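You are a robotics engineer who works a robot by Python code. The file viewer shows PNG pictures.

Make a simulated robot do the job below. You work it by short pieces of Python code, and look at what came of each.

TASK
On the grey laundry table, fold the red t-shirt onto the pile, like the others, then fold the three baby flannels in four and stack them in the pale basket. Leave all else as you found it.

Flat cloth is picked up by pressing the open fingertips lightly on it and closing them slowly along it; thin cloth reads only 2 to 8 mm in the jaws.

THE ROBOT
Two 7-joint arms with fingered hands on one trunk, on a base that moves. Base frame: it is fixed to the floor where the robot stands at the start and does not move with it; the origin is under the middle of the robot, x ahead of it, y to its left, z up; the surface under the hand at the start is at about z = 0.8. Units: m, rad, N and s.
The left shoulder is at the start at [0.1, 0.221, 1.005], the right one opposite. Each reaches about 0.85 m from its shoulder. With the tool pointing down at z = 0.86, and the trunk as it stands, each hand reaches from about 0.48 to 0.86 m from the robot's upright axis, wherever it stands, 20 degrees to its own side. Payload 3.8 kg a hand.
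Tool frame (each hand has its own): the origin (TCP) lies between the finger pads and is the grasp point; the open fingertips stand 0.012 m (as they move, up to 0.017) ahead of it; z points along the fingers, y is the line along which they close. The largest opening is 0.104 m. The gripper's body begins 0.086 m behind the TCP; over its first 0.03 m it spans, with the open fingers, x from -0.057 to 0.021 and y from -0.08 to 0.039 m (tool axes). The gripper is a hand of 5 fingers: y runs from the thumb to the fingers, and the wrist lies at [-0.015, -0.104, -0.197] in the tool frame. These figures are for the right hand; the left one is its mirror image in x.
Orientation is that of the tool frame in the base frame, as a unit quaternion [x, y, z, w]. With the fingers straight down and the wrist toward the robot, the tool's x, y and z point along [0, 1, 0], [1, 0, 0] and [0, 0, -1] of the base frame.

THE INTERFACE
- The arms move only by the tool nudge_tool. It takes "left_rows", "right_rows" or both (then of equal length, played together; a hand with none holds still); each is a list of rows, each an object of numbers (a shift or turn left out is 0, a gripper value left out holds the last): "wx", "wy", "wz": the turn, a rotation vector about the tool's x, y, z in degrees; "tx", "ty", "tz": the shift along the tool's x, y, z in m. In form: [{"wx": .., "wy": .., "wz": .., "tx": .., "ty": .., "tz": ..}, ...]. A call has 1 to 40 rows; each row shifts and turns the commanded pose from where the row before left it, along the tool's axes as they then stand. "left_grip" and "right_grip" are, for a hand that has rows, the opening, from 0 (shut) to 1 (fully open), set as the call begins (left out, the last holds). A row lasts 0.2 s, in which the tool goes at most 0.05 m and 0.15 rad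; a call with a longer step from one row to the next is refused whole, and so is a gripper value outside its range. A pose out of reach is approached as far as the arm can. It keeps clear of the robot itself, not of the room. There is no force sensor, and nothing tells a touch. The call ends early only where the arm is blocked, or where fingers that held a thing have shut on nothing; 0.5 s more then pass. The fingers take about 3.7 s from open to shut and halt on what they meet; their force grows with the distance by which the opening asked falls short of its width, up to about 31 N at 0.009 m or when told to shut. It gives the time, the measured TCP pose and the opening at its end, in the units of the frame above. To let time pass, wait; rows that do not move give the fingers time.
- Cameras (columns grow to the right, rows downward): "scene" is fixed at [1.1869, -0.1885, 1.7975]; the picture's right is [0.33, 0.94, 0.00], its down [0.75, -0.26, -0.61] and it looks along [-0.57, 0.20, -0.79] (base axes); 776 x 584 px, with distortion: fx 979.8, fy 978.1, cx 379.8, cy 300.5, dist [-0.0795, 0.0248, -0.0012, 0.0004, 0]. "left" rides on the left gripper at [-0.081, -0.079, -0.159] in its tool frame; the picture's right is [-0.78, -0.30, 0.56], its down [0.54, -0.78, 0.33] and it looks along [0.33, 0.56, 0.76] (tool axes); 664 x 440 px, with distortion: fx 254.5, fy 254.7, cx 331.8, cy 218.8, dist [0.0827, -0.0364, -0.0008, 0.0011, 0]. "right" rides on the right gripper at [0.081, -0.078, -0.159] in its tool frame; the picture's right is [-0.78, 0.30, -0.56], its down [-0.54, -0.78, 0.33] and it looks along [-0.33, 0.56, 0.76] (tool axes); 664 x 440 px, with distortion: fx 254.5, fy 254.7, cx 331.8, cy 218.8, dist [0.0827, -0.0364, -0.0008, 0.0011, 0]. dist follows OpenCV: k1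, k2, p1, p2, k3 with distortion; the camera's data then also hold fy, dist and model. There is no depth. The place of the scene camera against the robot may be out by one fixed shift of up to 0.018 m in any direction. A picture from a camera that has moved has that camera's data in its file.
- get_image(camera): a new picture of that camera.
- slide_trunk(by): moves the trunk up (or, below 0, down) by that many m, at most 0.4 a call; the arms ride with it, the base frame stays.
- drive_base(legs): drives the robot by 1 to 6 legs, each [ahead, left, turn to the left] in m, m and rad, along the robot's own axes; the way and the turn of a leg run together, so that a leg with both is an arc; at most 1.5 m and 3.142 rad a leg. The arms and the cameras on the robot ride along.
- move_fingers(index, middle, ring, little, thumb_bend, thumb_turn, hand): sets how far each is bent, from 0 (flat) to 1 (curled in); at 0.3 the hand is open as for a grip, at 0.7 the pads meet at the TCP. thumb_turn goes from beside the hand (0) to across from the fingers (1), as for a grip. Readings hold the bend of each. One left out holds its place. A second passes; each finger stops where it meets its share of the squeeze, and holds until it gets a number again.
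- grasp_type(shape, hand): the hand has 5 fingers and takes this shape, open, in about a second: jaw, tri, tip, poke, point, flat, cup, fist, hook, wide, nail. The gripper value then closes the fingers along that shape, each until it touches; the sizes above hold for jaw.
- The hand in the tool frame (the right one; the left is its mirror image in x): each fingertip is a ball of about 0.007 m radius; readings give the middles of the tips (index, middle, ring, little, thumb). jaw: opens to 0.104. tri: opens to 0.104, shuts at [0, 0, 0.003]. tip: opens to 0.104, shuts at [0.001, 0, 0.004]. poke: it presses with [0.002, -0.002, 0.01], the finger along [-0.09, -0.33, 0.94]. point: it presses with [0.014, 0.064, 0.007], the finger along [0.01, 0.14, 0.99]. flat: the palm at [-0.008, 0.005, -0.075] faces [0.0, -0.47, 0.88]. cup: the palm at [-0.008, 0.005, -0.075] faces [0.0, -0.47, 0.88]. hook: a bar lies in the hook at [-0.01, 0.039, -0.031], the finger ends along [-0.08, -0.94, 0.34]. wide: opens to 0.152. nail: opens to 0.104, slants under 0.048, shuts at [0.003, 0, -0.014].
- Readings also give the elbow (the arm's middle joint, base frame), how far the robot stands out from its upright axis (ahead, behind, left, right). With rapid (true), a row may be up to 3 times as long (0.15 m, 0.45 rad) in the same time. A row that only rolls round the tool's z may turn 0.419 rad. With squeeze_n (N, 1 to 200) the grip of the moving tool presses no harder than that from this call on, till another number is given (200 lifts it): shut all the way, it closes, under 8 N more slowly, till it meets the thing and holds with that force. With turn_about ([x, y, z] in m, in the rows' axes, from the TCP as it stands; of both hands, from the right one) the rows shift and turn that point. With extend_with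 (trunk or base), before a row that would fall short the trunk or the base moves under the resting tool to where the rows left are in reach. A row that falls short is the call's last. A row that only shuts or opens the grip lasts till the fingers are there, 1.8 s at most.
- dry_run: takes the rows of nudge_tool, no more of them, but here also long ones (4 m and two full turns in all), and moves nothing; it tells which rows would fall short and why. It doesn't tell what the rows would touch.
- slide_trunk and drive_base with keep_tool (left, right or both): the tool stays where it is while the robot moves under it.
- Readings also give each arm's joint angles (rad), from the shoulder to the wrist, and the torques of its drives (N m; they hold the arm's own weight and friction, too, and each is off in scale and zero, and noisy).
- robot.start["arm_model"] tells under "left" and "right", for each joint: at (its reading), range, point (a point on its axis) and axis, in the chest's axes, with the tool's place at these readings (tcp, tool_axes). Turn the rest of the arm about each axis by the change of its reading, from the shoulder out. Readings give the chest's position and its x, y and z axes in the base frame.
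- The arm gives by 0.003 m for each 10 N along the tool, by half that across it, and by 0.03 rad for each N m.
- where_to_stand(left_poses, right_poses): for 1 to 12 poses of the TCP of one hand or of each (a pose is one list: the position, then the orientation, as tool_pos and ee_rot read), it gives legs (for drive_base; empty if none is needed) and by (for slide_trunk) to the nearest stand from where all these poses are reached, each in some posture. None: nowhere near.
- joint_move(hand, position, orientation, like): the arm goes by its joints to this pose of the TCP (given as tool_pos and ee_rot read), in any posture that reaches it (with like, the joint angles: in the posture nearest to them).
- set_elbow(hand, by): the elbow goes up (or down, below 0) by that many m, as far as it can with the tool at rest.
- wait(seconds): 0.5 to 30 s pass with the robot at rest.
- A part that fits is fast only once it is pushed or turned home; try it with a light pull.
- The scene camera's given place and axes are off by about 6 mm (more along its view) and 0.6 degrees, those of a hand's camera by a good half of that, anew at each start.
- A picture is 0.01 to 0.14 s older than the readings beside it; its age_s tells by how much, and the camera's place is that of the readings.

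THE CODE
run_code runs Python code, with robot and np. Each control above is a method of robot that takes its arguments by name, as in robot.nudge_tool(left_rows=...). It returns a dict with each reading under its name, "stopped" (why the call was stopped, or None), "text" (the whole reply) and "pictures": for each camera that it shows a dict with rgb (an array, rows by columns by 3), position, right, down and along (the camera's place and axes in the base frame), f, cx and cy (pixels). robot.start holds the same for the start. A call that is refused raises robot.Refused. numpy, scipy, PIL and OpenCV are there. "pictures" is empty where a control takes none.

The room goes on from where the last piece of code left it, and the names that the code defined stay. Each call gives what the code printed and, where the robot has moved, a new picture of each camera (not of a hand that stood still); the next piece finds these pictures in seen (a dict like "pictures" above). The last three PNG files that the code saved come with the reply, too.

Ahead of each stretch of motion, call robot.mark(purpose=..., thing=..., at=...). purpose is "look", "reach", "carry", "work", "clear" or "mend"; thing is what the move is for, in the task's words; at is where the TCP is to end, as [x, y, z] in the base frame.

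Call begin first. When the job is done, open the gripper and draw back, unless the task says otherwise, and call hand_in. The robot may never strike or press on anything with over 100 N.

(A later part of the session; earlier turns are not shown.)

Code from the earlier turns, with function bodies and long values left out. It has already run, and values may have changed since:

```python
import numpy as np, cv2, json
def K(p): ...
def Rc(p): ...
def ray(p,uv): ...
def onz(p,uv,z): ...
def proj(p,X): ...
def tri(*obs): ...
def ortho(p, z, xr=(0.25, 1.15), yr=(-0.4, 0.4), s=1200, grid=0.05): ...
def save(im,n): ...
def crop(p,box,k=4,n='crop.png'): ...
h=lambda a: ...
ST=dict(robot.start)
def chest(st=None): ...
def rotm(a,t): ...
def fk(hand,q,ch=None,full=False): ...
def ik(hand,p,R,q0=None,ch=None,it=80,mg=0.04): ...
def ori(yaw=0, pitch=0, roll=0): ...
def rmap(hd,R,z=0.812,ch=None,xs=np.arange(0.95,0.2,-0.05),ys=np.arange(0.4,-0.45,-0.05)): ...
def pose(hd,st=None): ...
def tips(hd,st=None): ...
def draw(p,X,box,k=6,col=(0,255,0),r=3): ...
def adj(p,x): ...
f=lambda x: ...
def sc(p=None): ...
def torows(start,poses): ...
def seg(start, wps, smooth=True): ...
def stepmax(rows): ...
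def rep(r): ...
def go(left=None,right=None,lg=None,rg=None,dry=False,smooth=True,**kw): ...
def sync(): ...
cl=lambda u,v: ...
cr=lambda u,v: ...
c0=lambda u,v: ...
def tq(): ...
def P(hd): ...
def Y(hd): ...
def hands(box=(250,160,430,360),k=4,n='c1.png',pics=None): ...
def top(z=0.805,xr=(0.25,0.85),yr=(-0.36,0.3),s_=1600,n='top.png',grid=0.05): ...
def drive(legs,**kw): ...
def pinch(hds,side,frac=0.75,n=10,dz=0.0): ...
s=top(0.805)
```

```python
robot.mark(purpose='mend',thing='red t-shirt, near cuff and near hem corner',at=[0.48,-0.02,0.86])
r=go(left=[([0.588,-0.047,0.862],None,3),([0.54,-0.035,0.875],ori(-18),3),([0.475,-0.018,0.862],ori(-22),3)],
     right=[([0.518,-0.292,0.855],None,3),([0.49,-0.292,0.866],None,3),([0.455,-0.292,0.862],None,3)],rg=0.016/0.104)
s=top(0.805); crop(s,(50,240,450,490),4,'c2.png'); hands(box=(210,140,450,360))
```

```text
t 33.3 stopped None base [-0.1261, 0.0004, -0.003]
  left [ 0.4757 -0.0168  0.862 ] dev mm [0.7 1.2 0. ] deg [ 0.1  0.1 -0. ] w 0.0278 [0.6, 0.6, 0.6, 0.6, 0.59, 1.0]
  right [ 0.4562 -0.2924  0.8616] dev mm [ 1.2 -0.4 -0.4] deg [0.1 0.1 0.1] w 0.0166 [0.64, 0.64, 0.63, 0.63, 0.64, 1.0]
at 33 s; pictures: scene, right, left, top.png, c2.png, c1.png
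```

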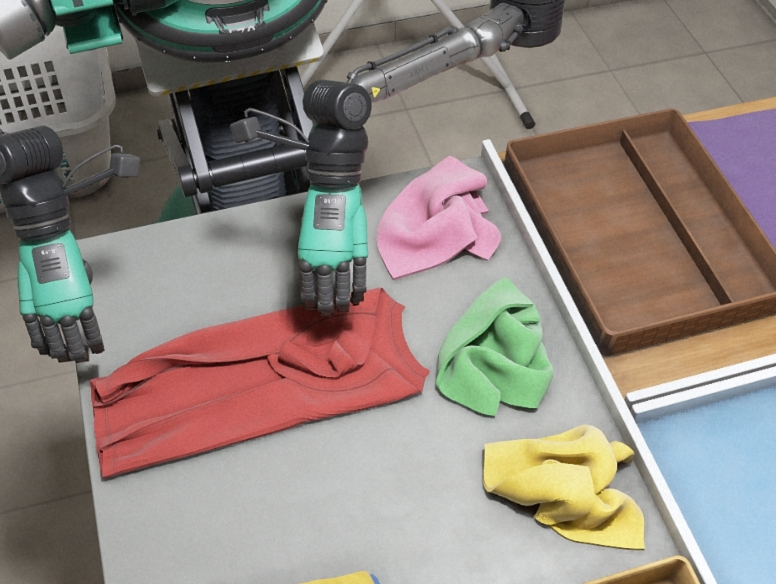

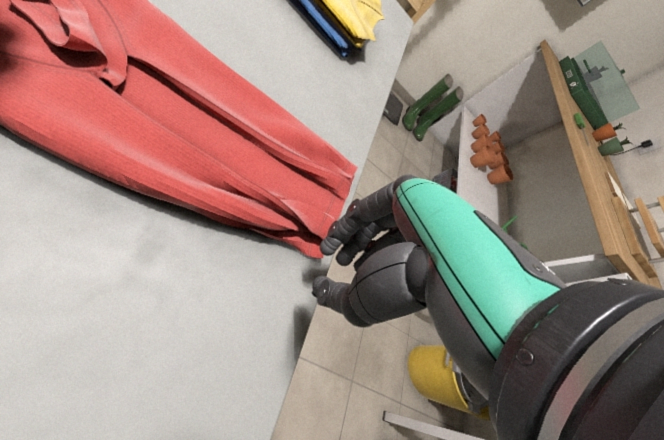

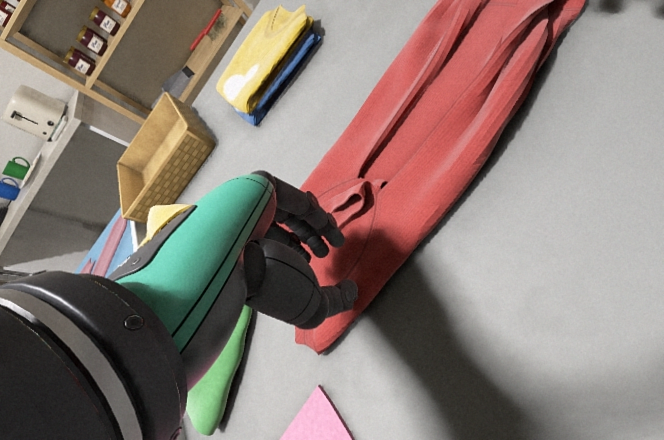

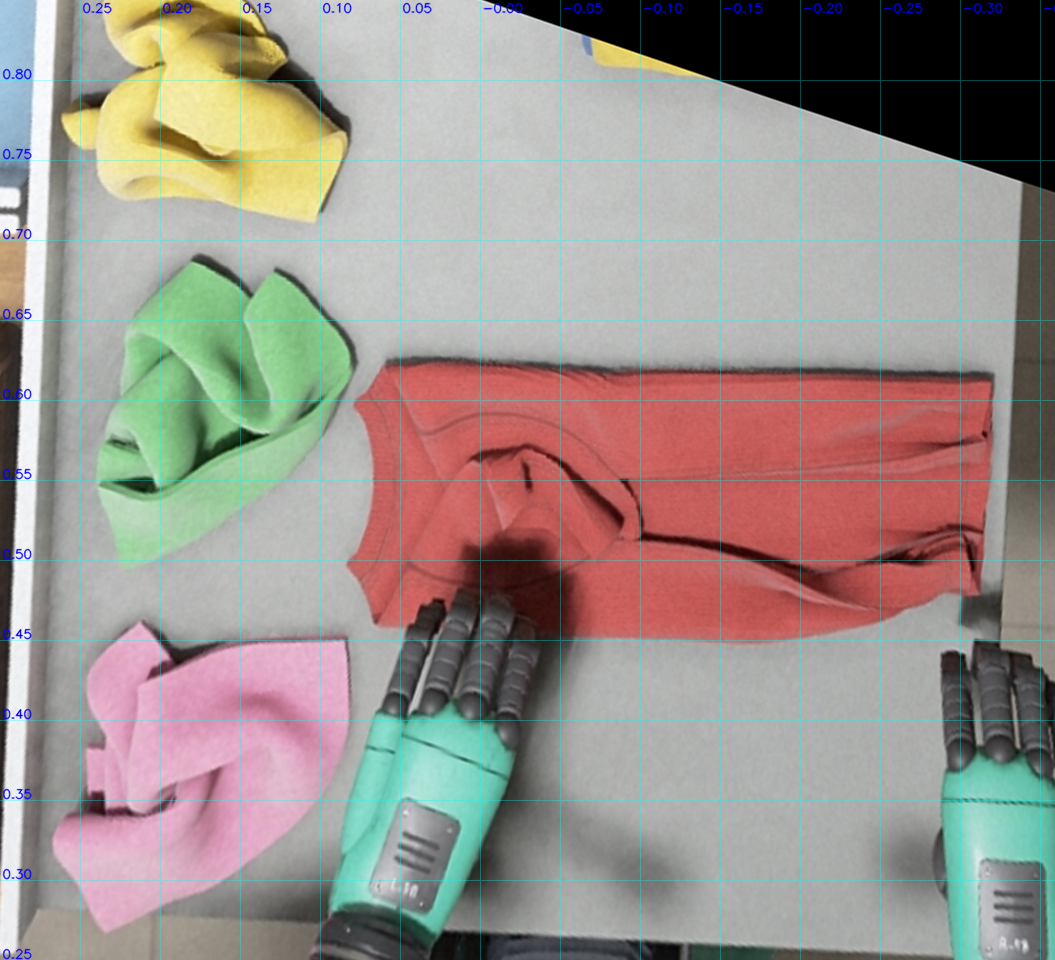

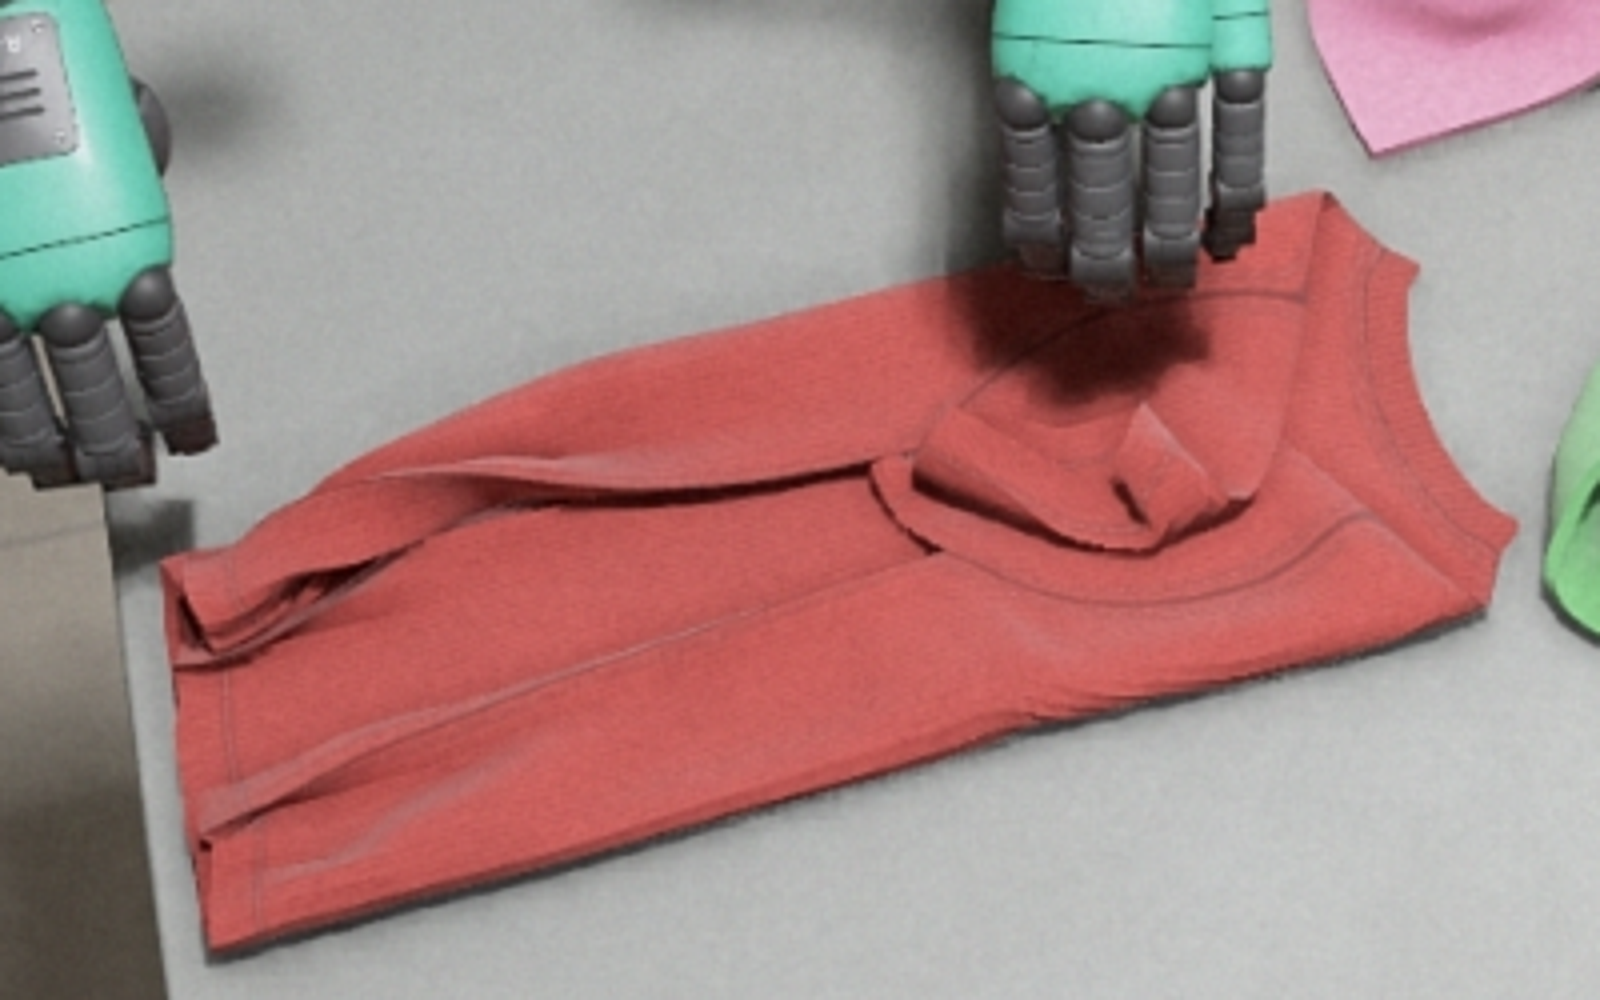

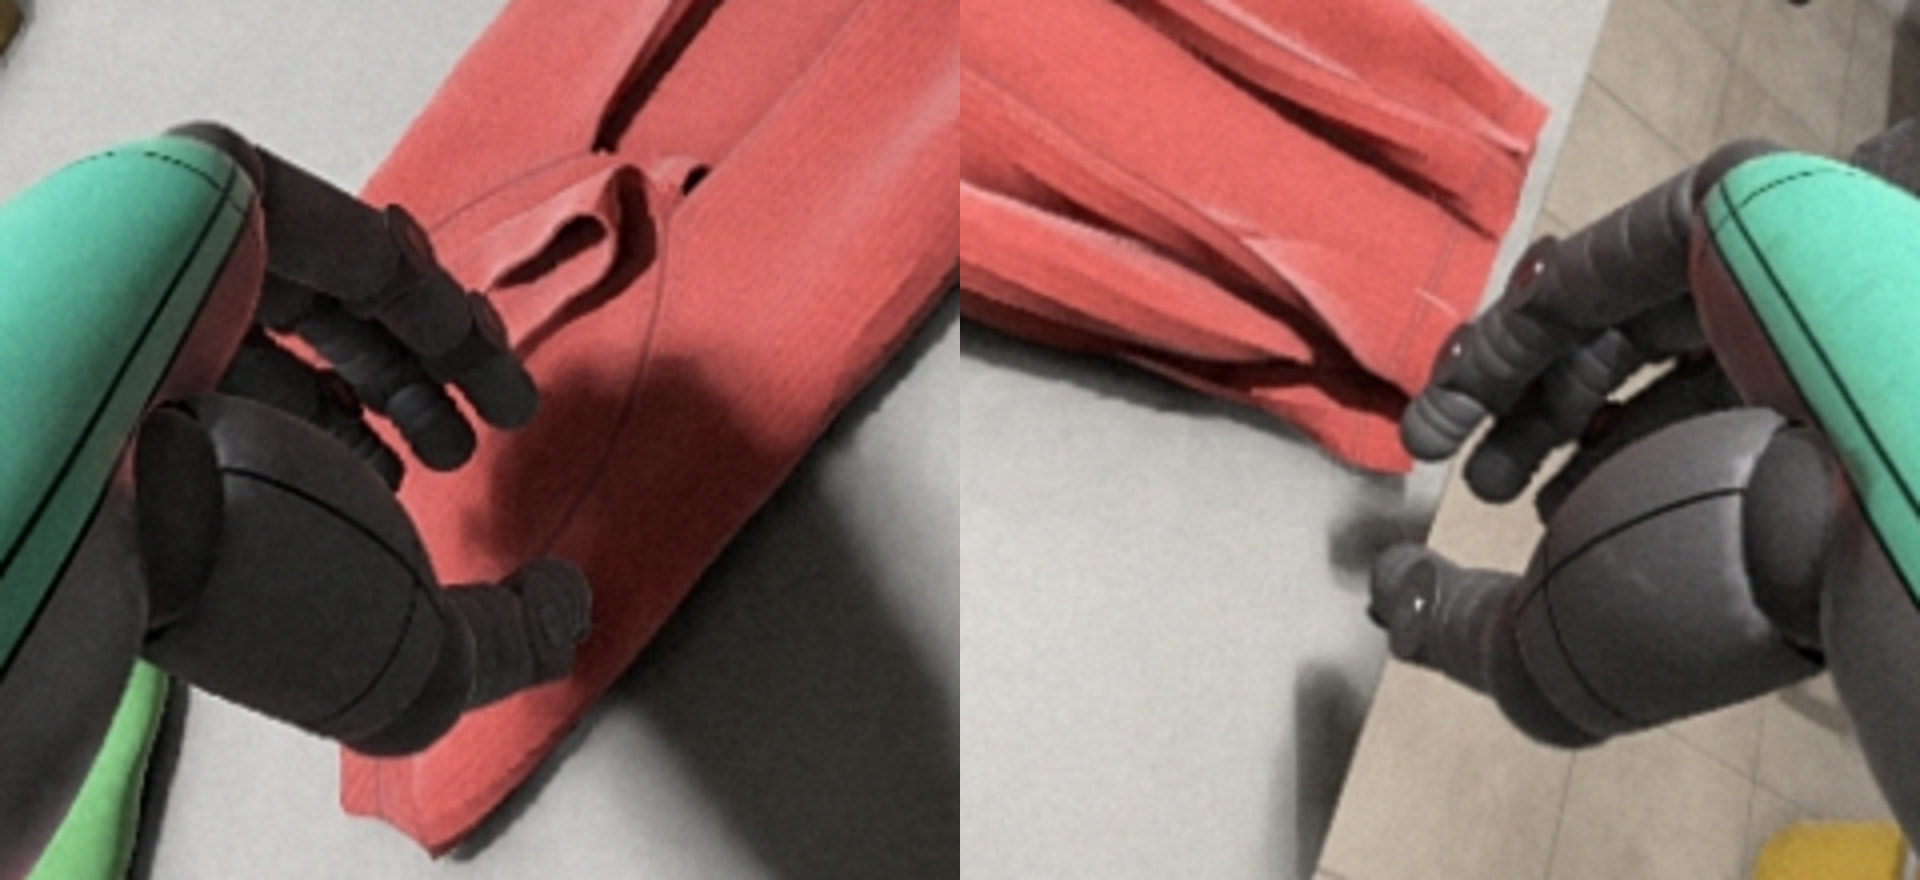

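```python
robot.mark(purpose='mend',thing='red t-shirt, near cuff and near hem corner',at=[0.595,-0.058,0.827])
r=go(left=[([0.468,-0.032,0.836],ori(-20),3),([0.478,-0.036,0.826],None,2),([0.53,-0.046,0.826],None,5),([0.595,-0.058,0.827],None,6)],
     right=[([0.466,-0.293,0.835],None,3),([0.467,-0.293,0.816],None,4),([0.467,-0.293,0.816],None,2),([0.440,-0.292,0.816],None,7)]); tq()
s=top(0.805); crop(s,(50,240,450,490),4,'c2.png'); hands(box=(210,140,450,360))
```

```text
t 37.6 stopped None base [-0.1261, 0.0004, -0.003]
  left [ 0.5958 -0.0574  0.8266] dev mm [ 0.8  0.6 -0.4] deg [-0.   0.3 -0.2] w 0.0271 [0.6, 0.6, 0.6, 0.6, 0.6, 1.0]
  right [ 0.4412 -0.2922  0.8168] dev mm [ 1.2 -0.2  0.8] deg [-0.  -0.2  0. ] w 0.0166 [0.64, 0.64, 0.63, 0.63, 0.64, 1.0]
    left [18.38, 0.77, 5.73, 0.44, -0.42, 0.71, -0.01] tipz [0.8151 0.8159 0.8196 0.8313 0.8167]
    right [9.2, 4.14, 5.64, 0.4, -0.11, -0.13, -0.11] tipz [0.8059 0.8059 0.8084 0.8222 0.8072]
at 38 s; pictures: scene, right, left, top.png, c2.png, c1.png
```

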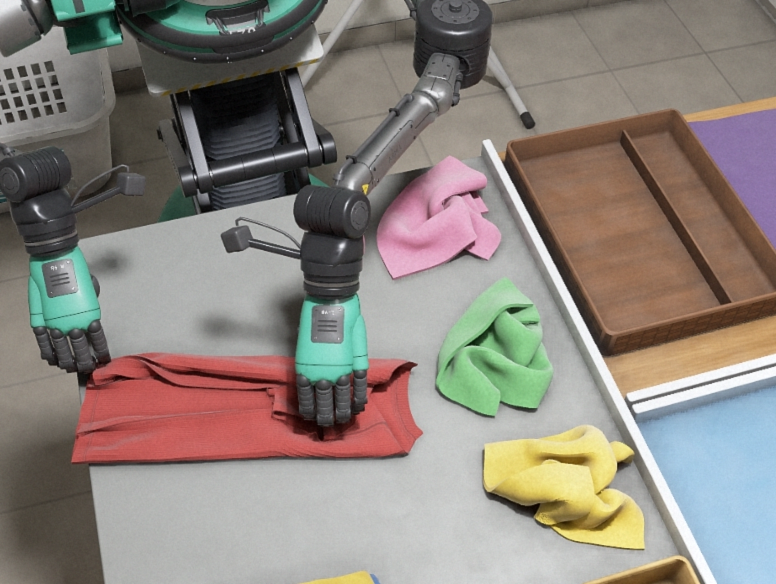

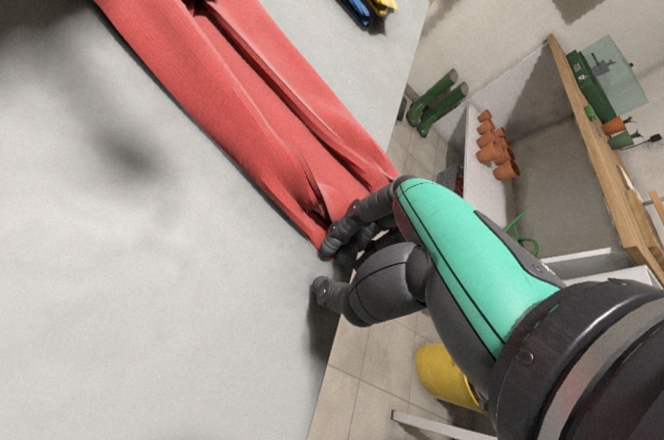

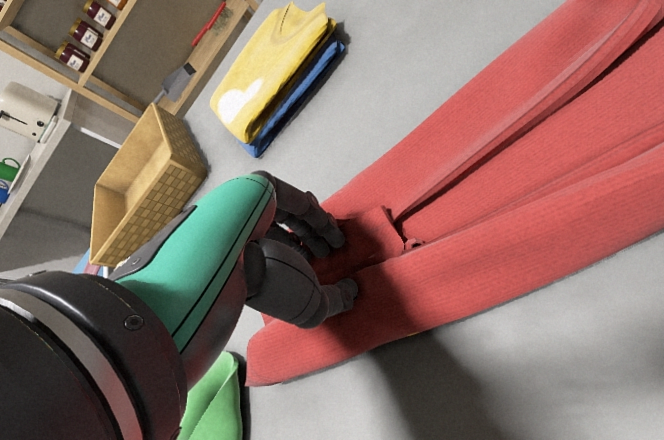

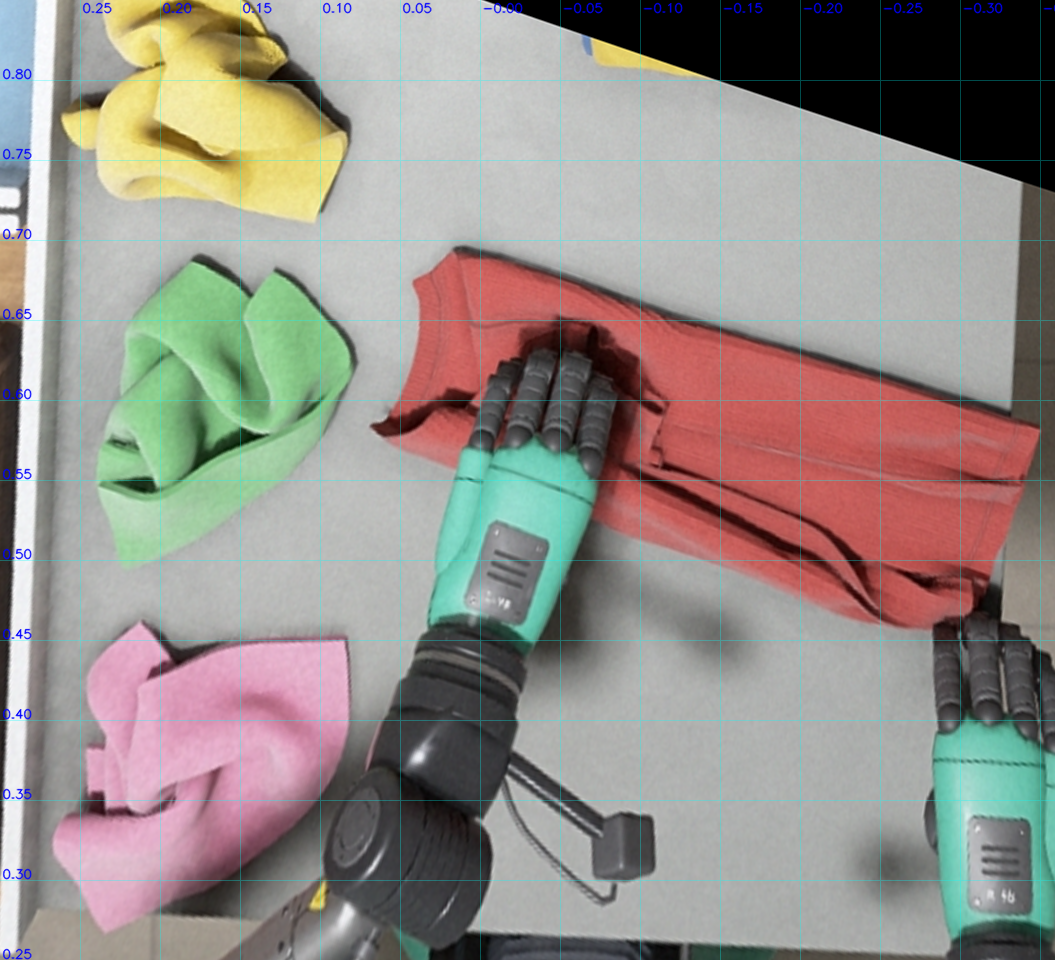

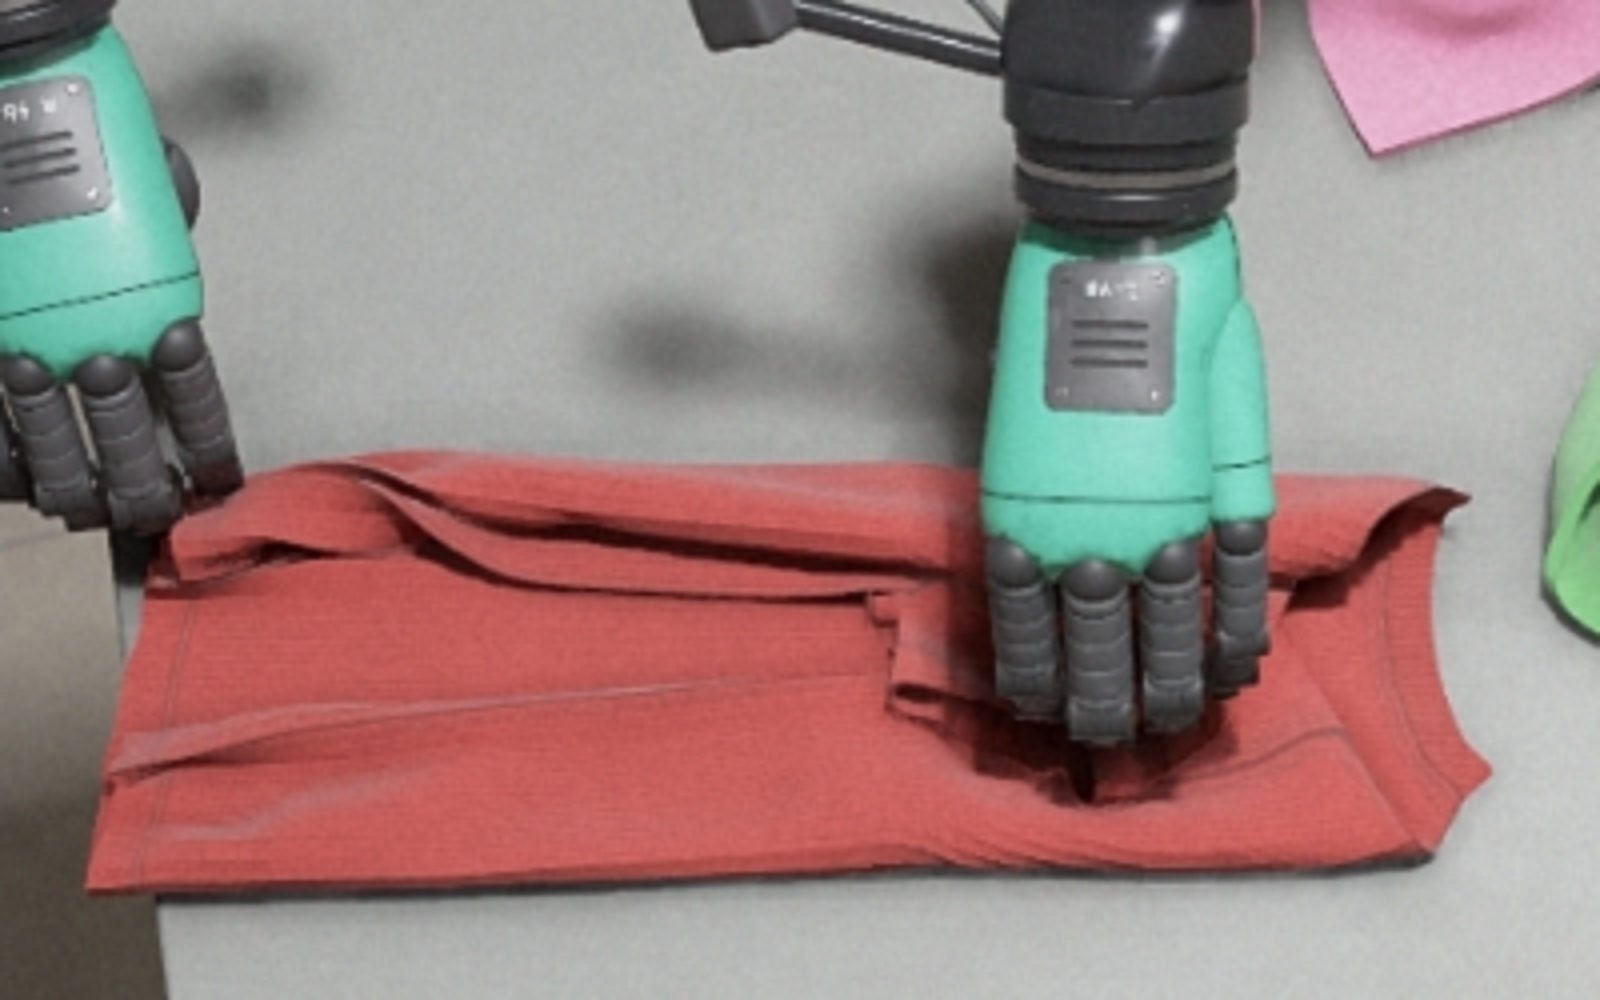

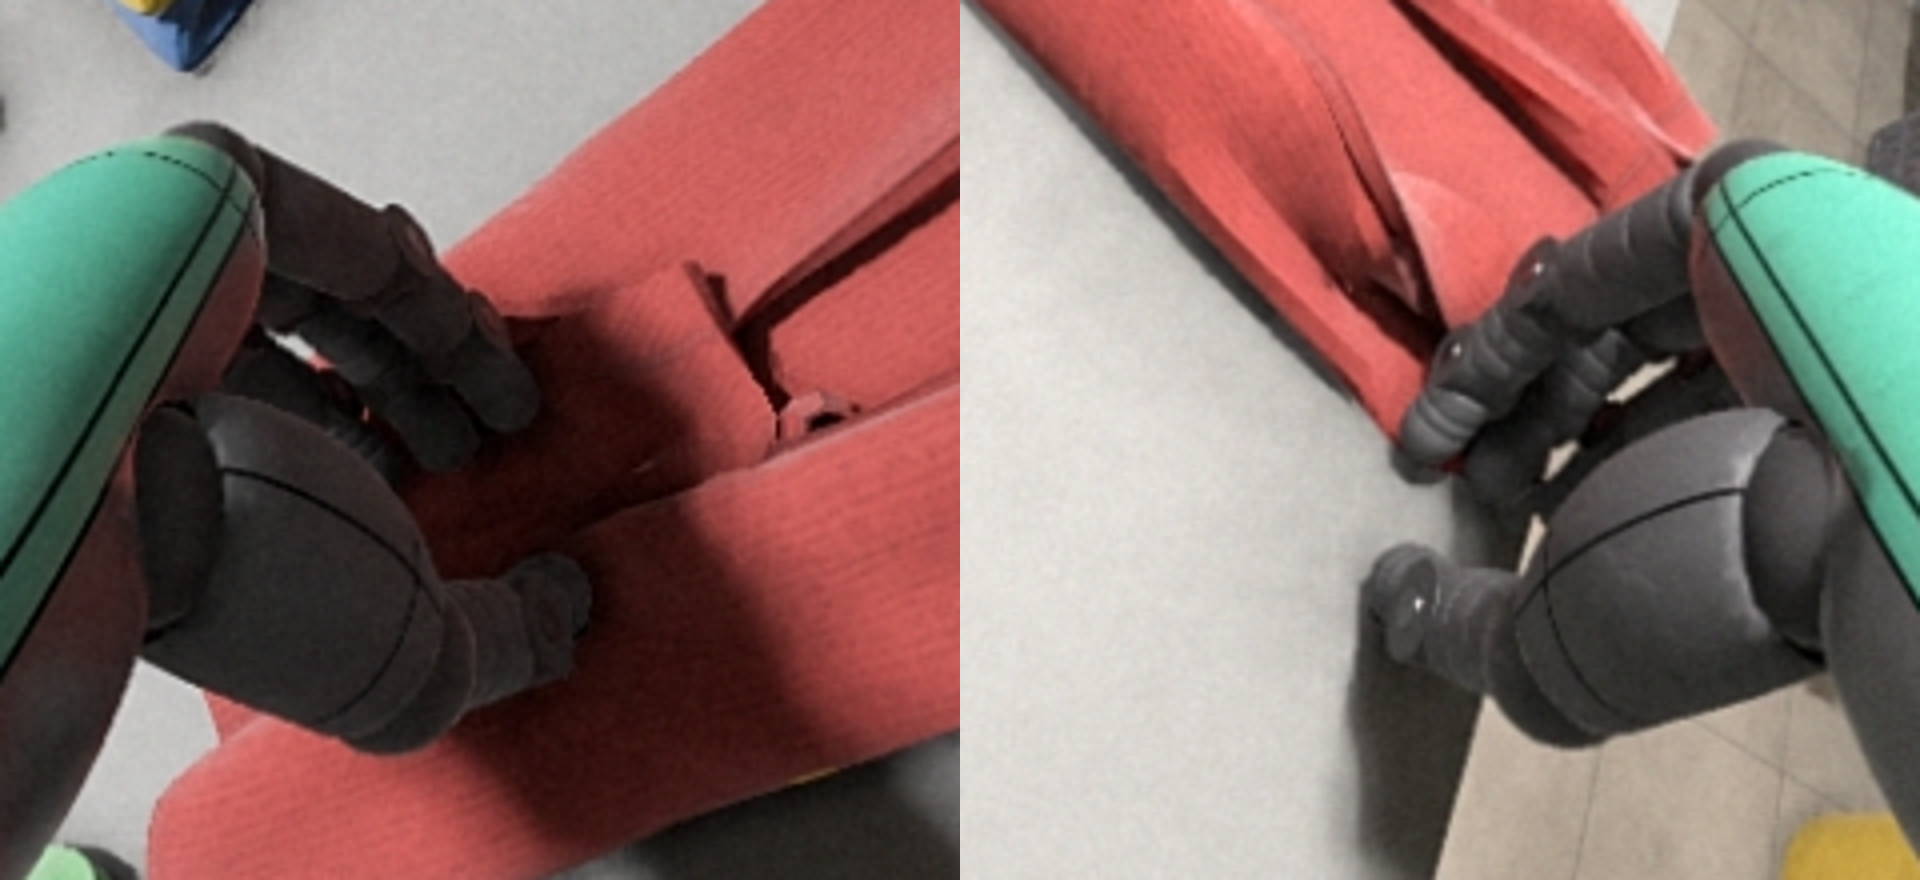

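```python
robot.mark(purpose='mend',thing='red t-shirt, near fold',at=[0.585,-0.056,0.89])
r=go(left=[([0.593,-0.058,0.86],None,3),([0.58,-0.055,0.895],None,3)],right=[([0.440,-0.292,0.84],None,3),([0.44,-0.292,0.865],None,3)])
s=top(0.807); crop(s,(50,290,450,490),4,'c2.png')
save(np.hstack([crop(robot.get_image(camera='left')['pictures']['left'],(220,60,480,380),3,None),crop(robot.get_image(camera='right')['pictures']['right'],(30,0,400,320),3,None)]),'c1.png')
```

```text
t 39.3 stopped None base [-0.1261, 0.0004, -0.003]
  left [ 0.5818 -0.0539  0.894 ] dev mm [ 1.8  1.1 -1. ] deg [-0.1  0.1 -0.2] w 0.0274 [0.6, 0.6, 0.6, 0.6, 0.59, 1.0]
  right [ 0.4413 -0.2924  0.8646] dev mm [ 1.3 -0.4 -0.4] deg [0.1 0.1 0.1] w 0.0162 [0.64, 0.64, 0.63, 0.63, 0.64, 1.0]
at 39 s; pictures: scene, right, left, top.png, c2.png, c1.png
```

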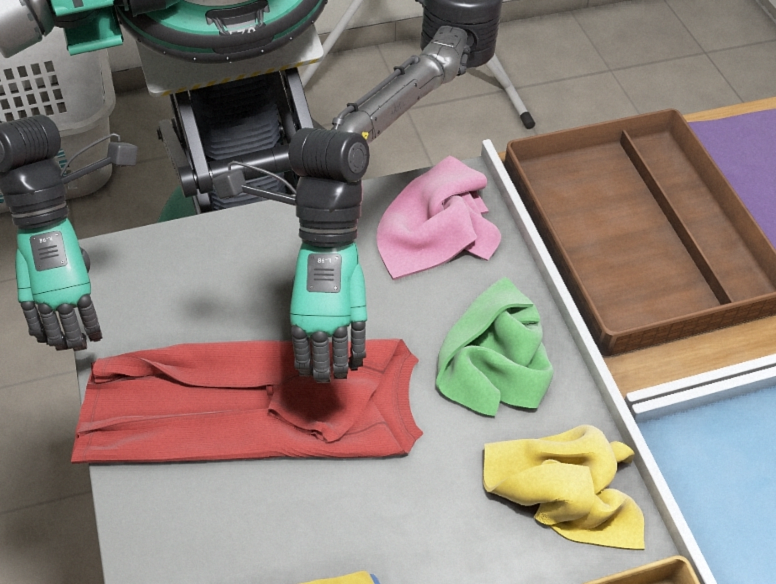

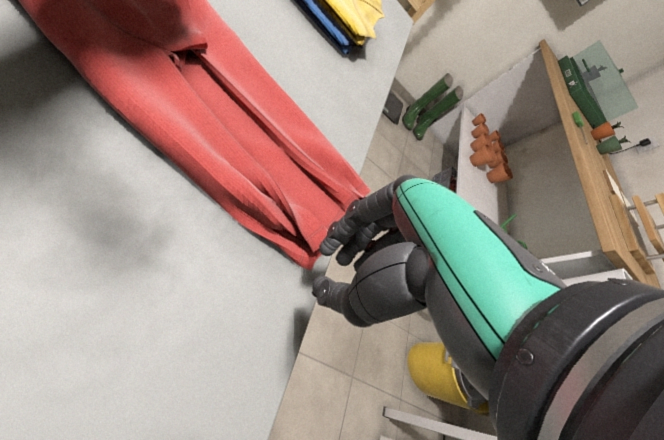

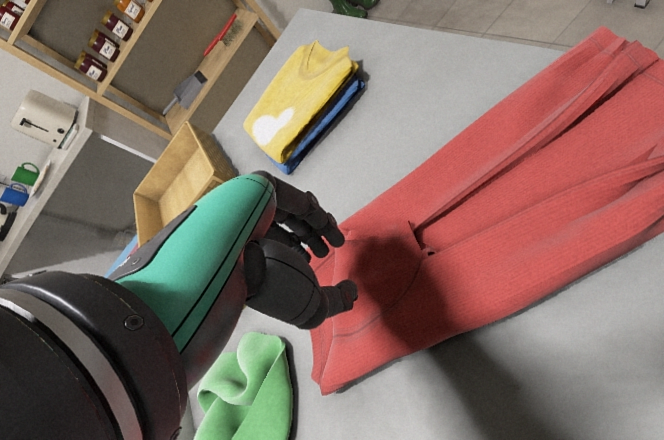

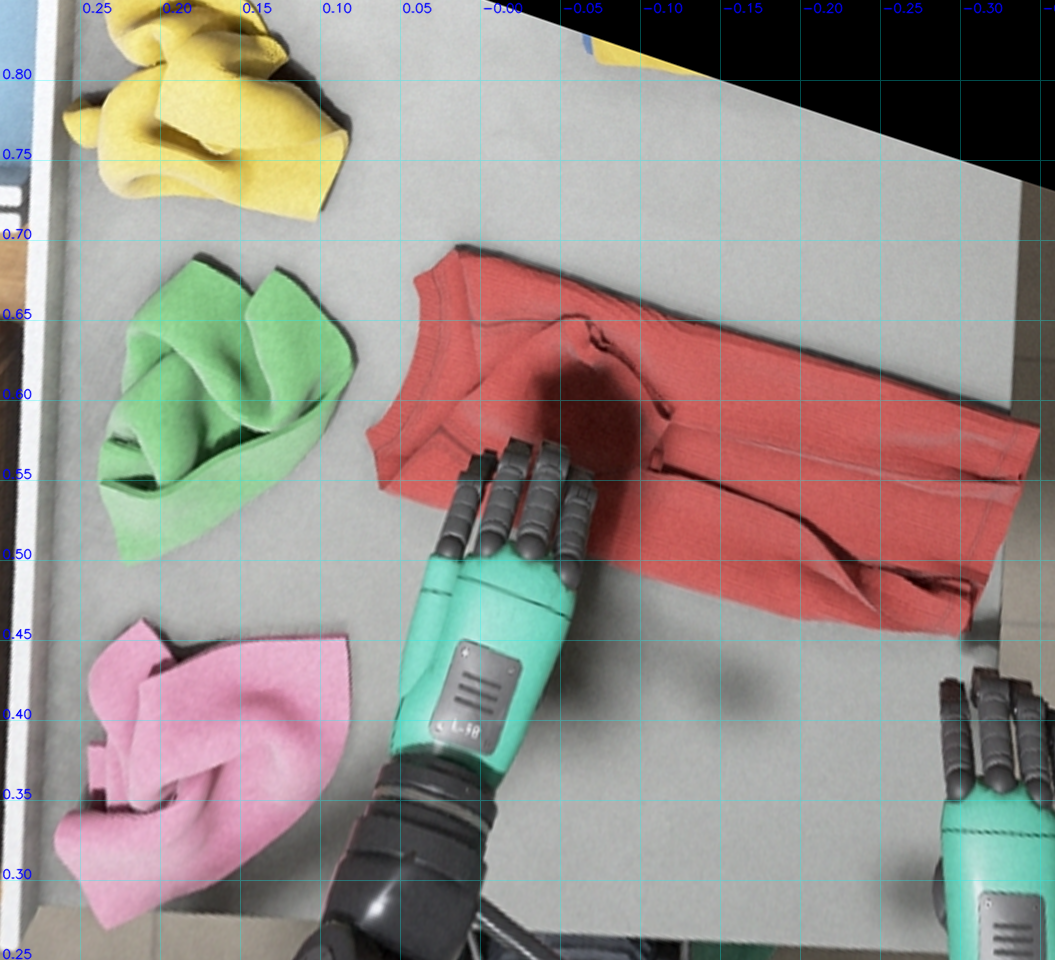

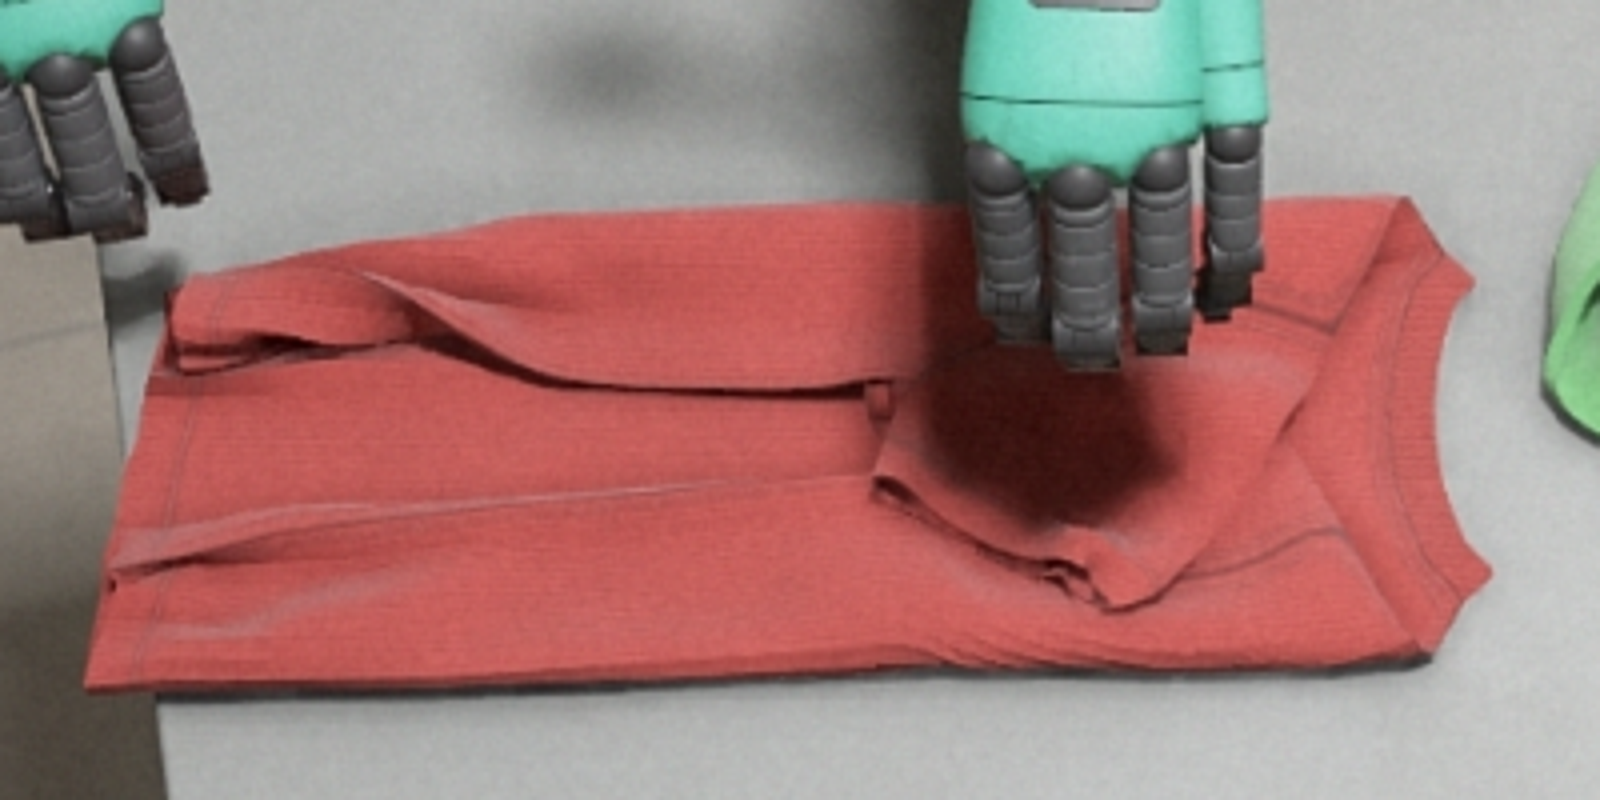

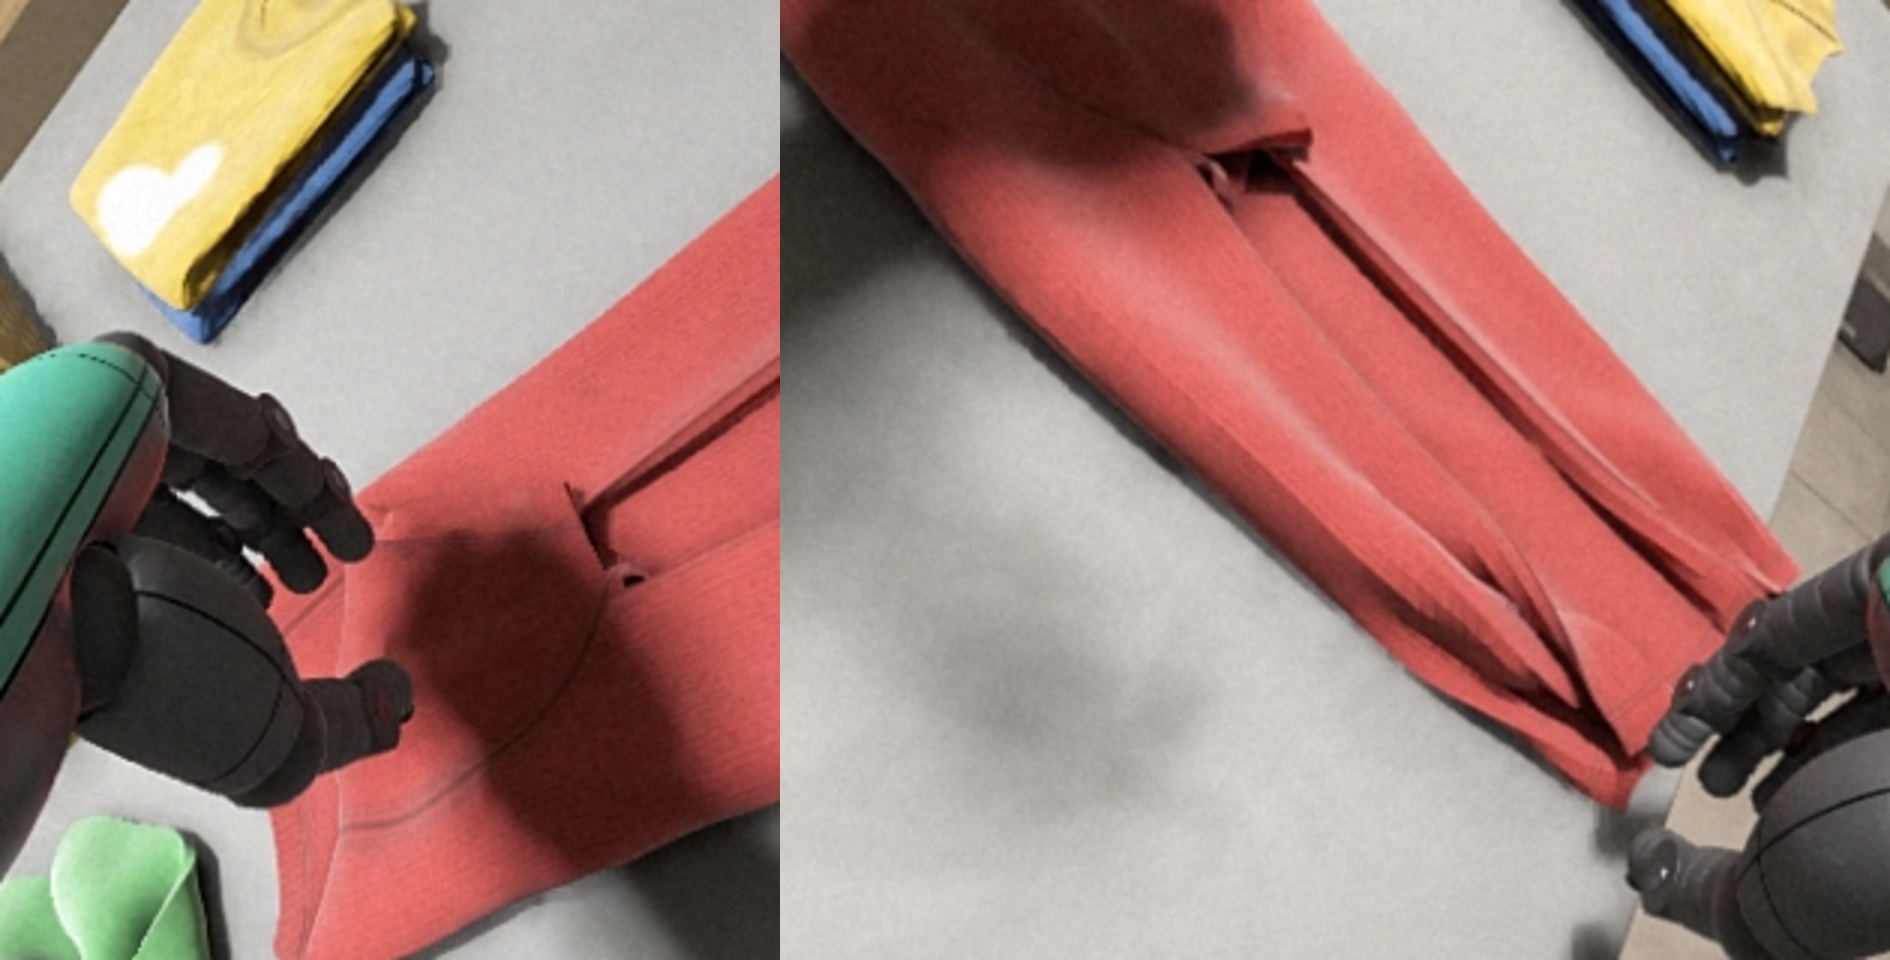

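```python
r_=robot.get_image(camera='right')['pictures']['right']; l_=robot.get_image(camera='left')['pictures']['left']
a=crop(s,(70,330,190,410),8,None); b=crop(r_,(230,170,350,280),8,None); c=crop(l_,(560,20,664,240),4,None)
H=880; pad=lambda im: np.pad(im,((0,H-im.shape[0]),(0,0),(0,0)))
save(np.hstack([pad(a),pad(b)]),'c1.png'); save(c,'c2.png')
print(tri((s,(94.5,360.3)),(r_,(314.5,251.2))))
print(tri((s,(91,362)),(r_,(310,268))))
```

```text
(array([ 0.467 , -0.2976,  0.824 ]), [0.0018, 0.0018])
(array([ 0.4568, -0.3046,  0.8088]), [0.001, 0.001])
at 39 s; pictures: c1.png, c2.png
```

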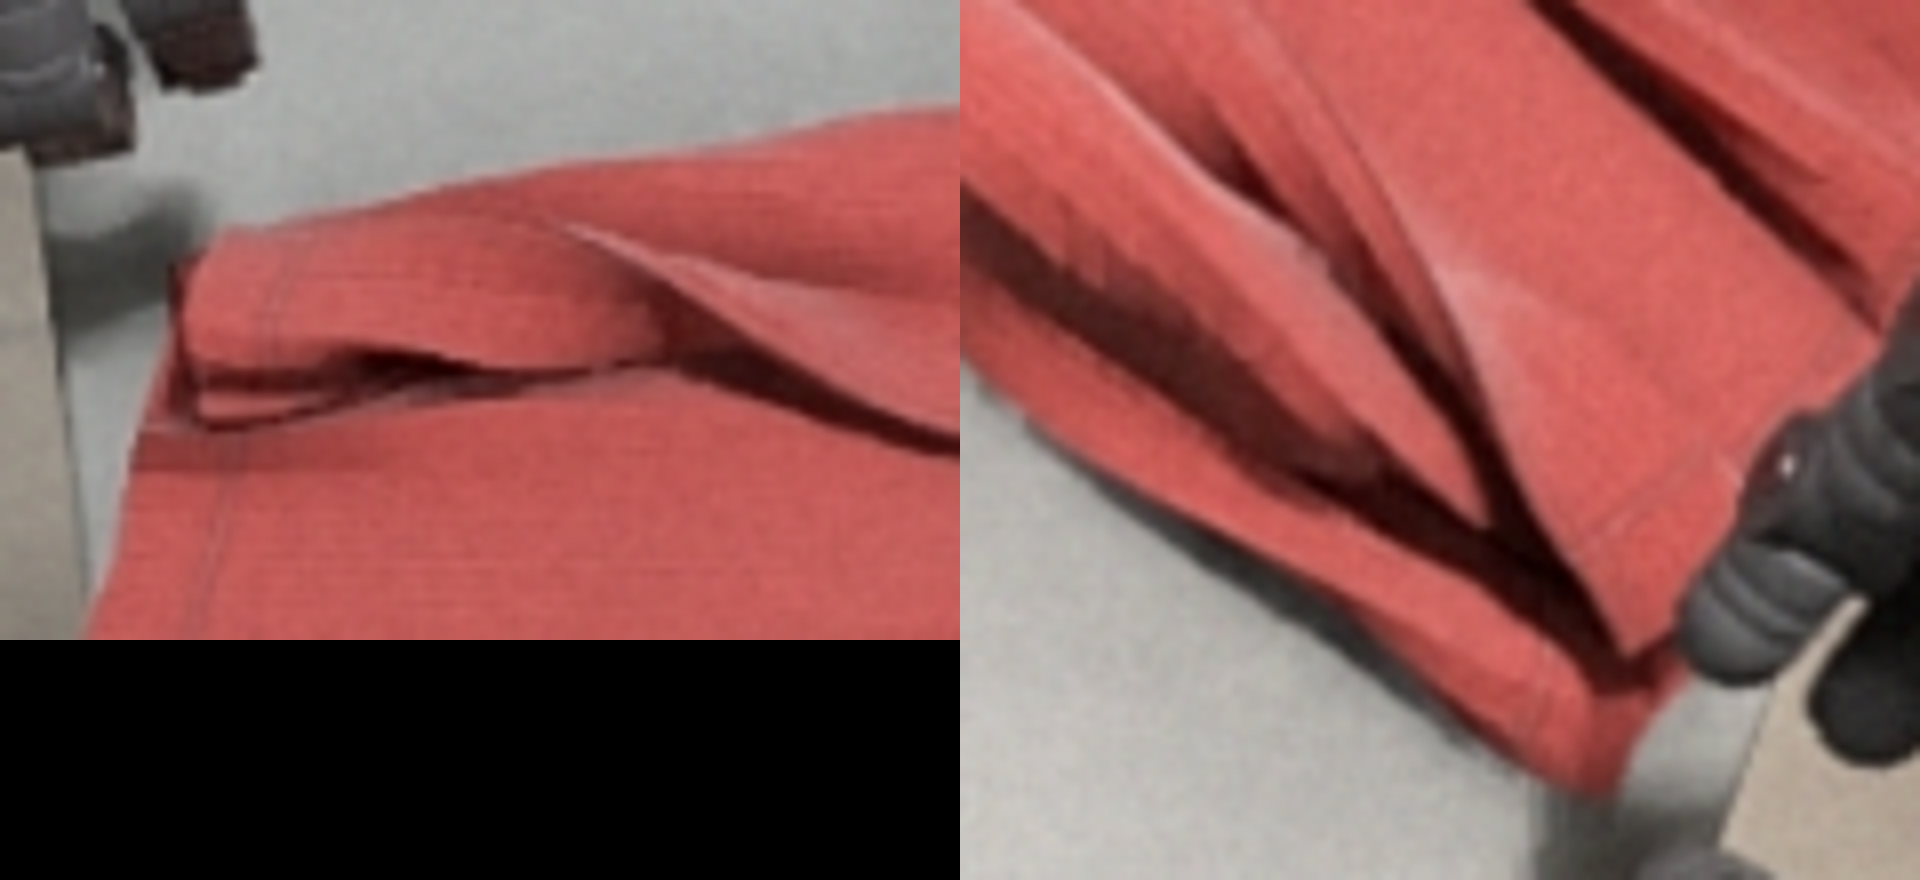

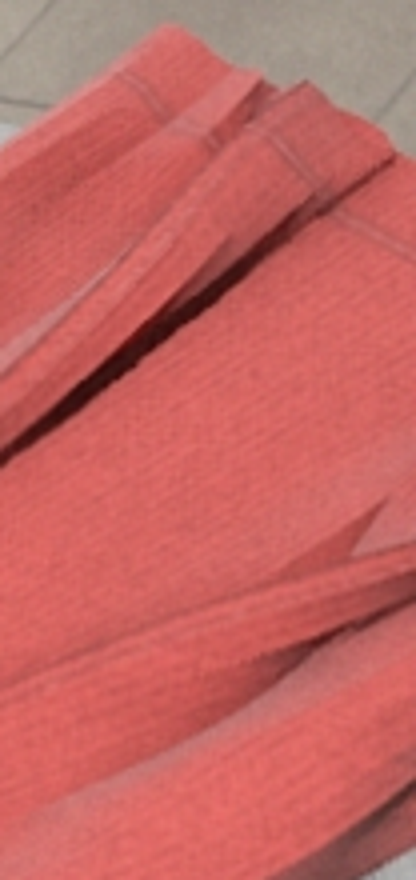

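```python
robot.mark(purpose='mend',thing='red t-shirt, near hem corner',at=[0.481,-0.286,0.830])
Rw=[([0.446,-0.282,0.850],ori(-10,40),6),([0.464,-0.283,0.835],None,3),([0.481,-0.286,0.830],None,3)]
d=go(right=Rw+[([0.44,-0.275,0.864],ori(-12,10),6),([0.49,-0.288,0.824],ori(-14,-25),6)],dry=True)
if 'every row is in reach' in d['text']:
    r=go(right=Rw); tq(); print(ST['right_elbow'])
    s=sc(); r_=robot.get_image(camera='right')['pictures']['right']
    save(np.hstack([pad(crop(s,(60,310,180,410),8,None)),pad(crop(r_,(260,210,380,320),8,None))]),'c1.png')
```

```text
{'right_rows': array([0.019, 0.118])}
every row is in reach
right fingertips at the last pose, as now bent (base frame): [[0.504, -0.286, 0.814], [0.5, -0.302, 0.814], [0.498, -0.319, 0.816], [0.501, -0.335, 0.827], [0.476, -0.285, 0.828]]
t 42.0 stopped None base [-0.1261, 0.0004, -0.003]
  left [ 0.5813 -0.0541  0.8942] dev mm [ 1.3  0.9 -0.8] deg [-0.   0.3 -0.2] w 0.0274 [0.6, 0.6, 0.6, 0.6, 0.59, 1.0]
  right [ 0.4819 -0.2868  0.8292] dev mm [ 0.9 -0.8 -0.8] deg [ 0.   0.1 -0. ] w 0.0162 [0.64, 0.64, 0.63, 0.63, 0.64, 1.0]
    left [18.32, 0.6, 6.52, 0.39, -0.4, 0.64, -0.01] tipz [0.8827 0.8835 0.8872 0.8989 0.8843]
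    right [9.8, 5.86, 6.93, 1.82, -0.94, -0.05, -0.08] tipz [0.8291 0.8287 0.8314 0.8435 0.8099]
[0.047, -0.5002, 0.9509]
at 42 s; pictures: scene, right, c1.png
```

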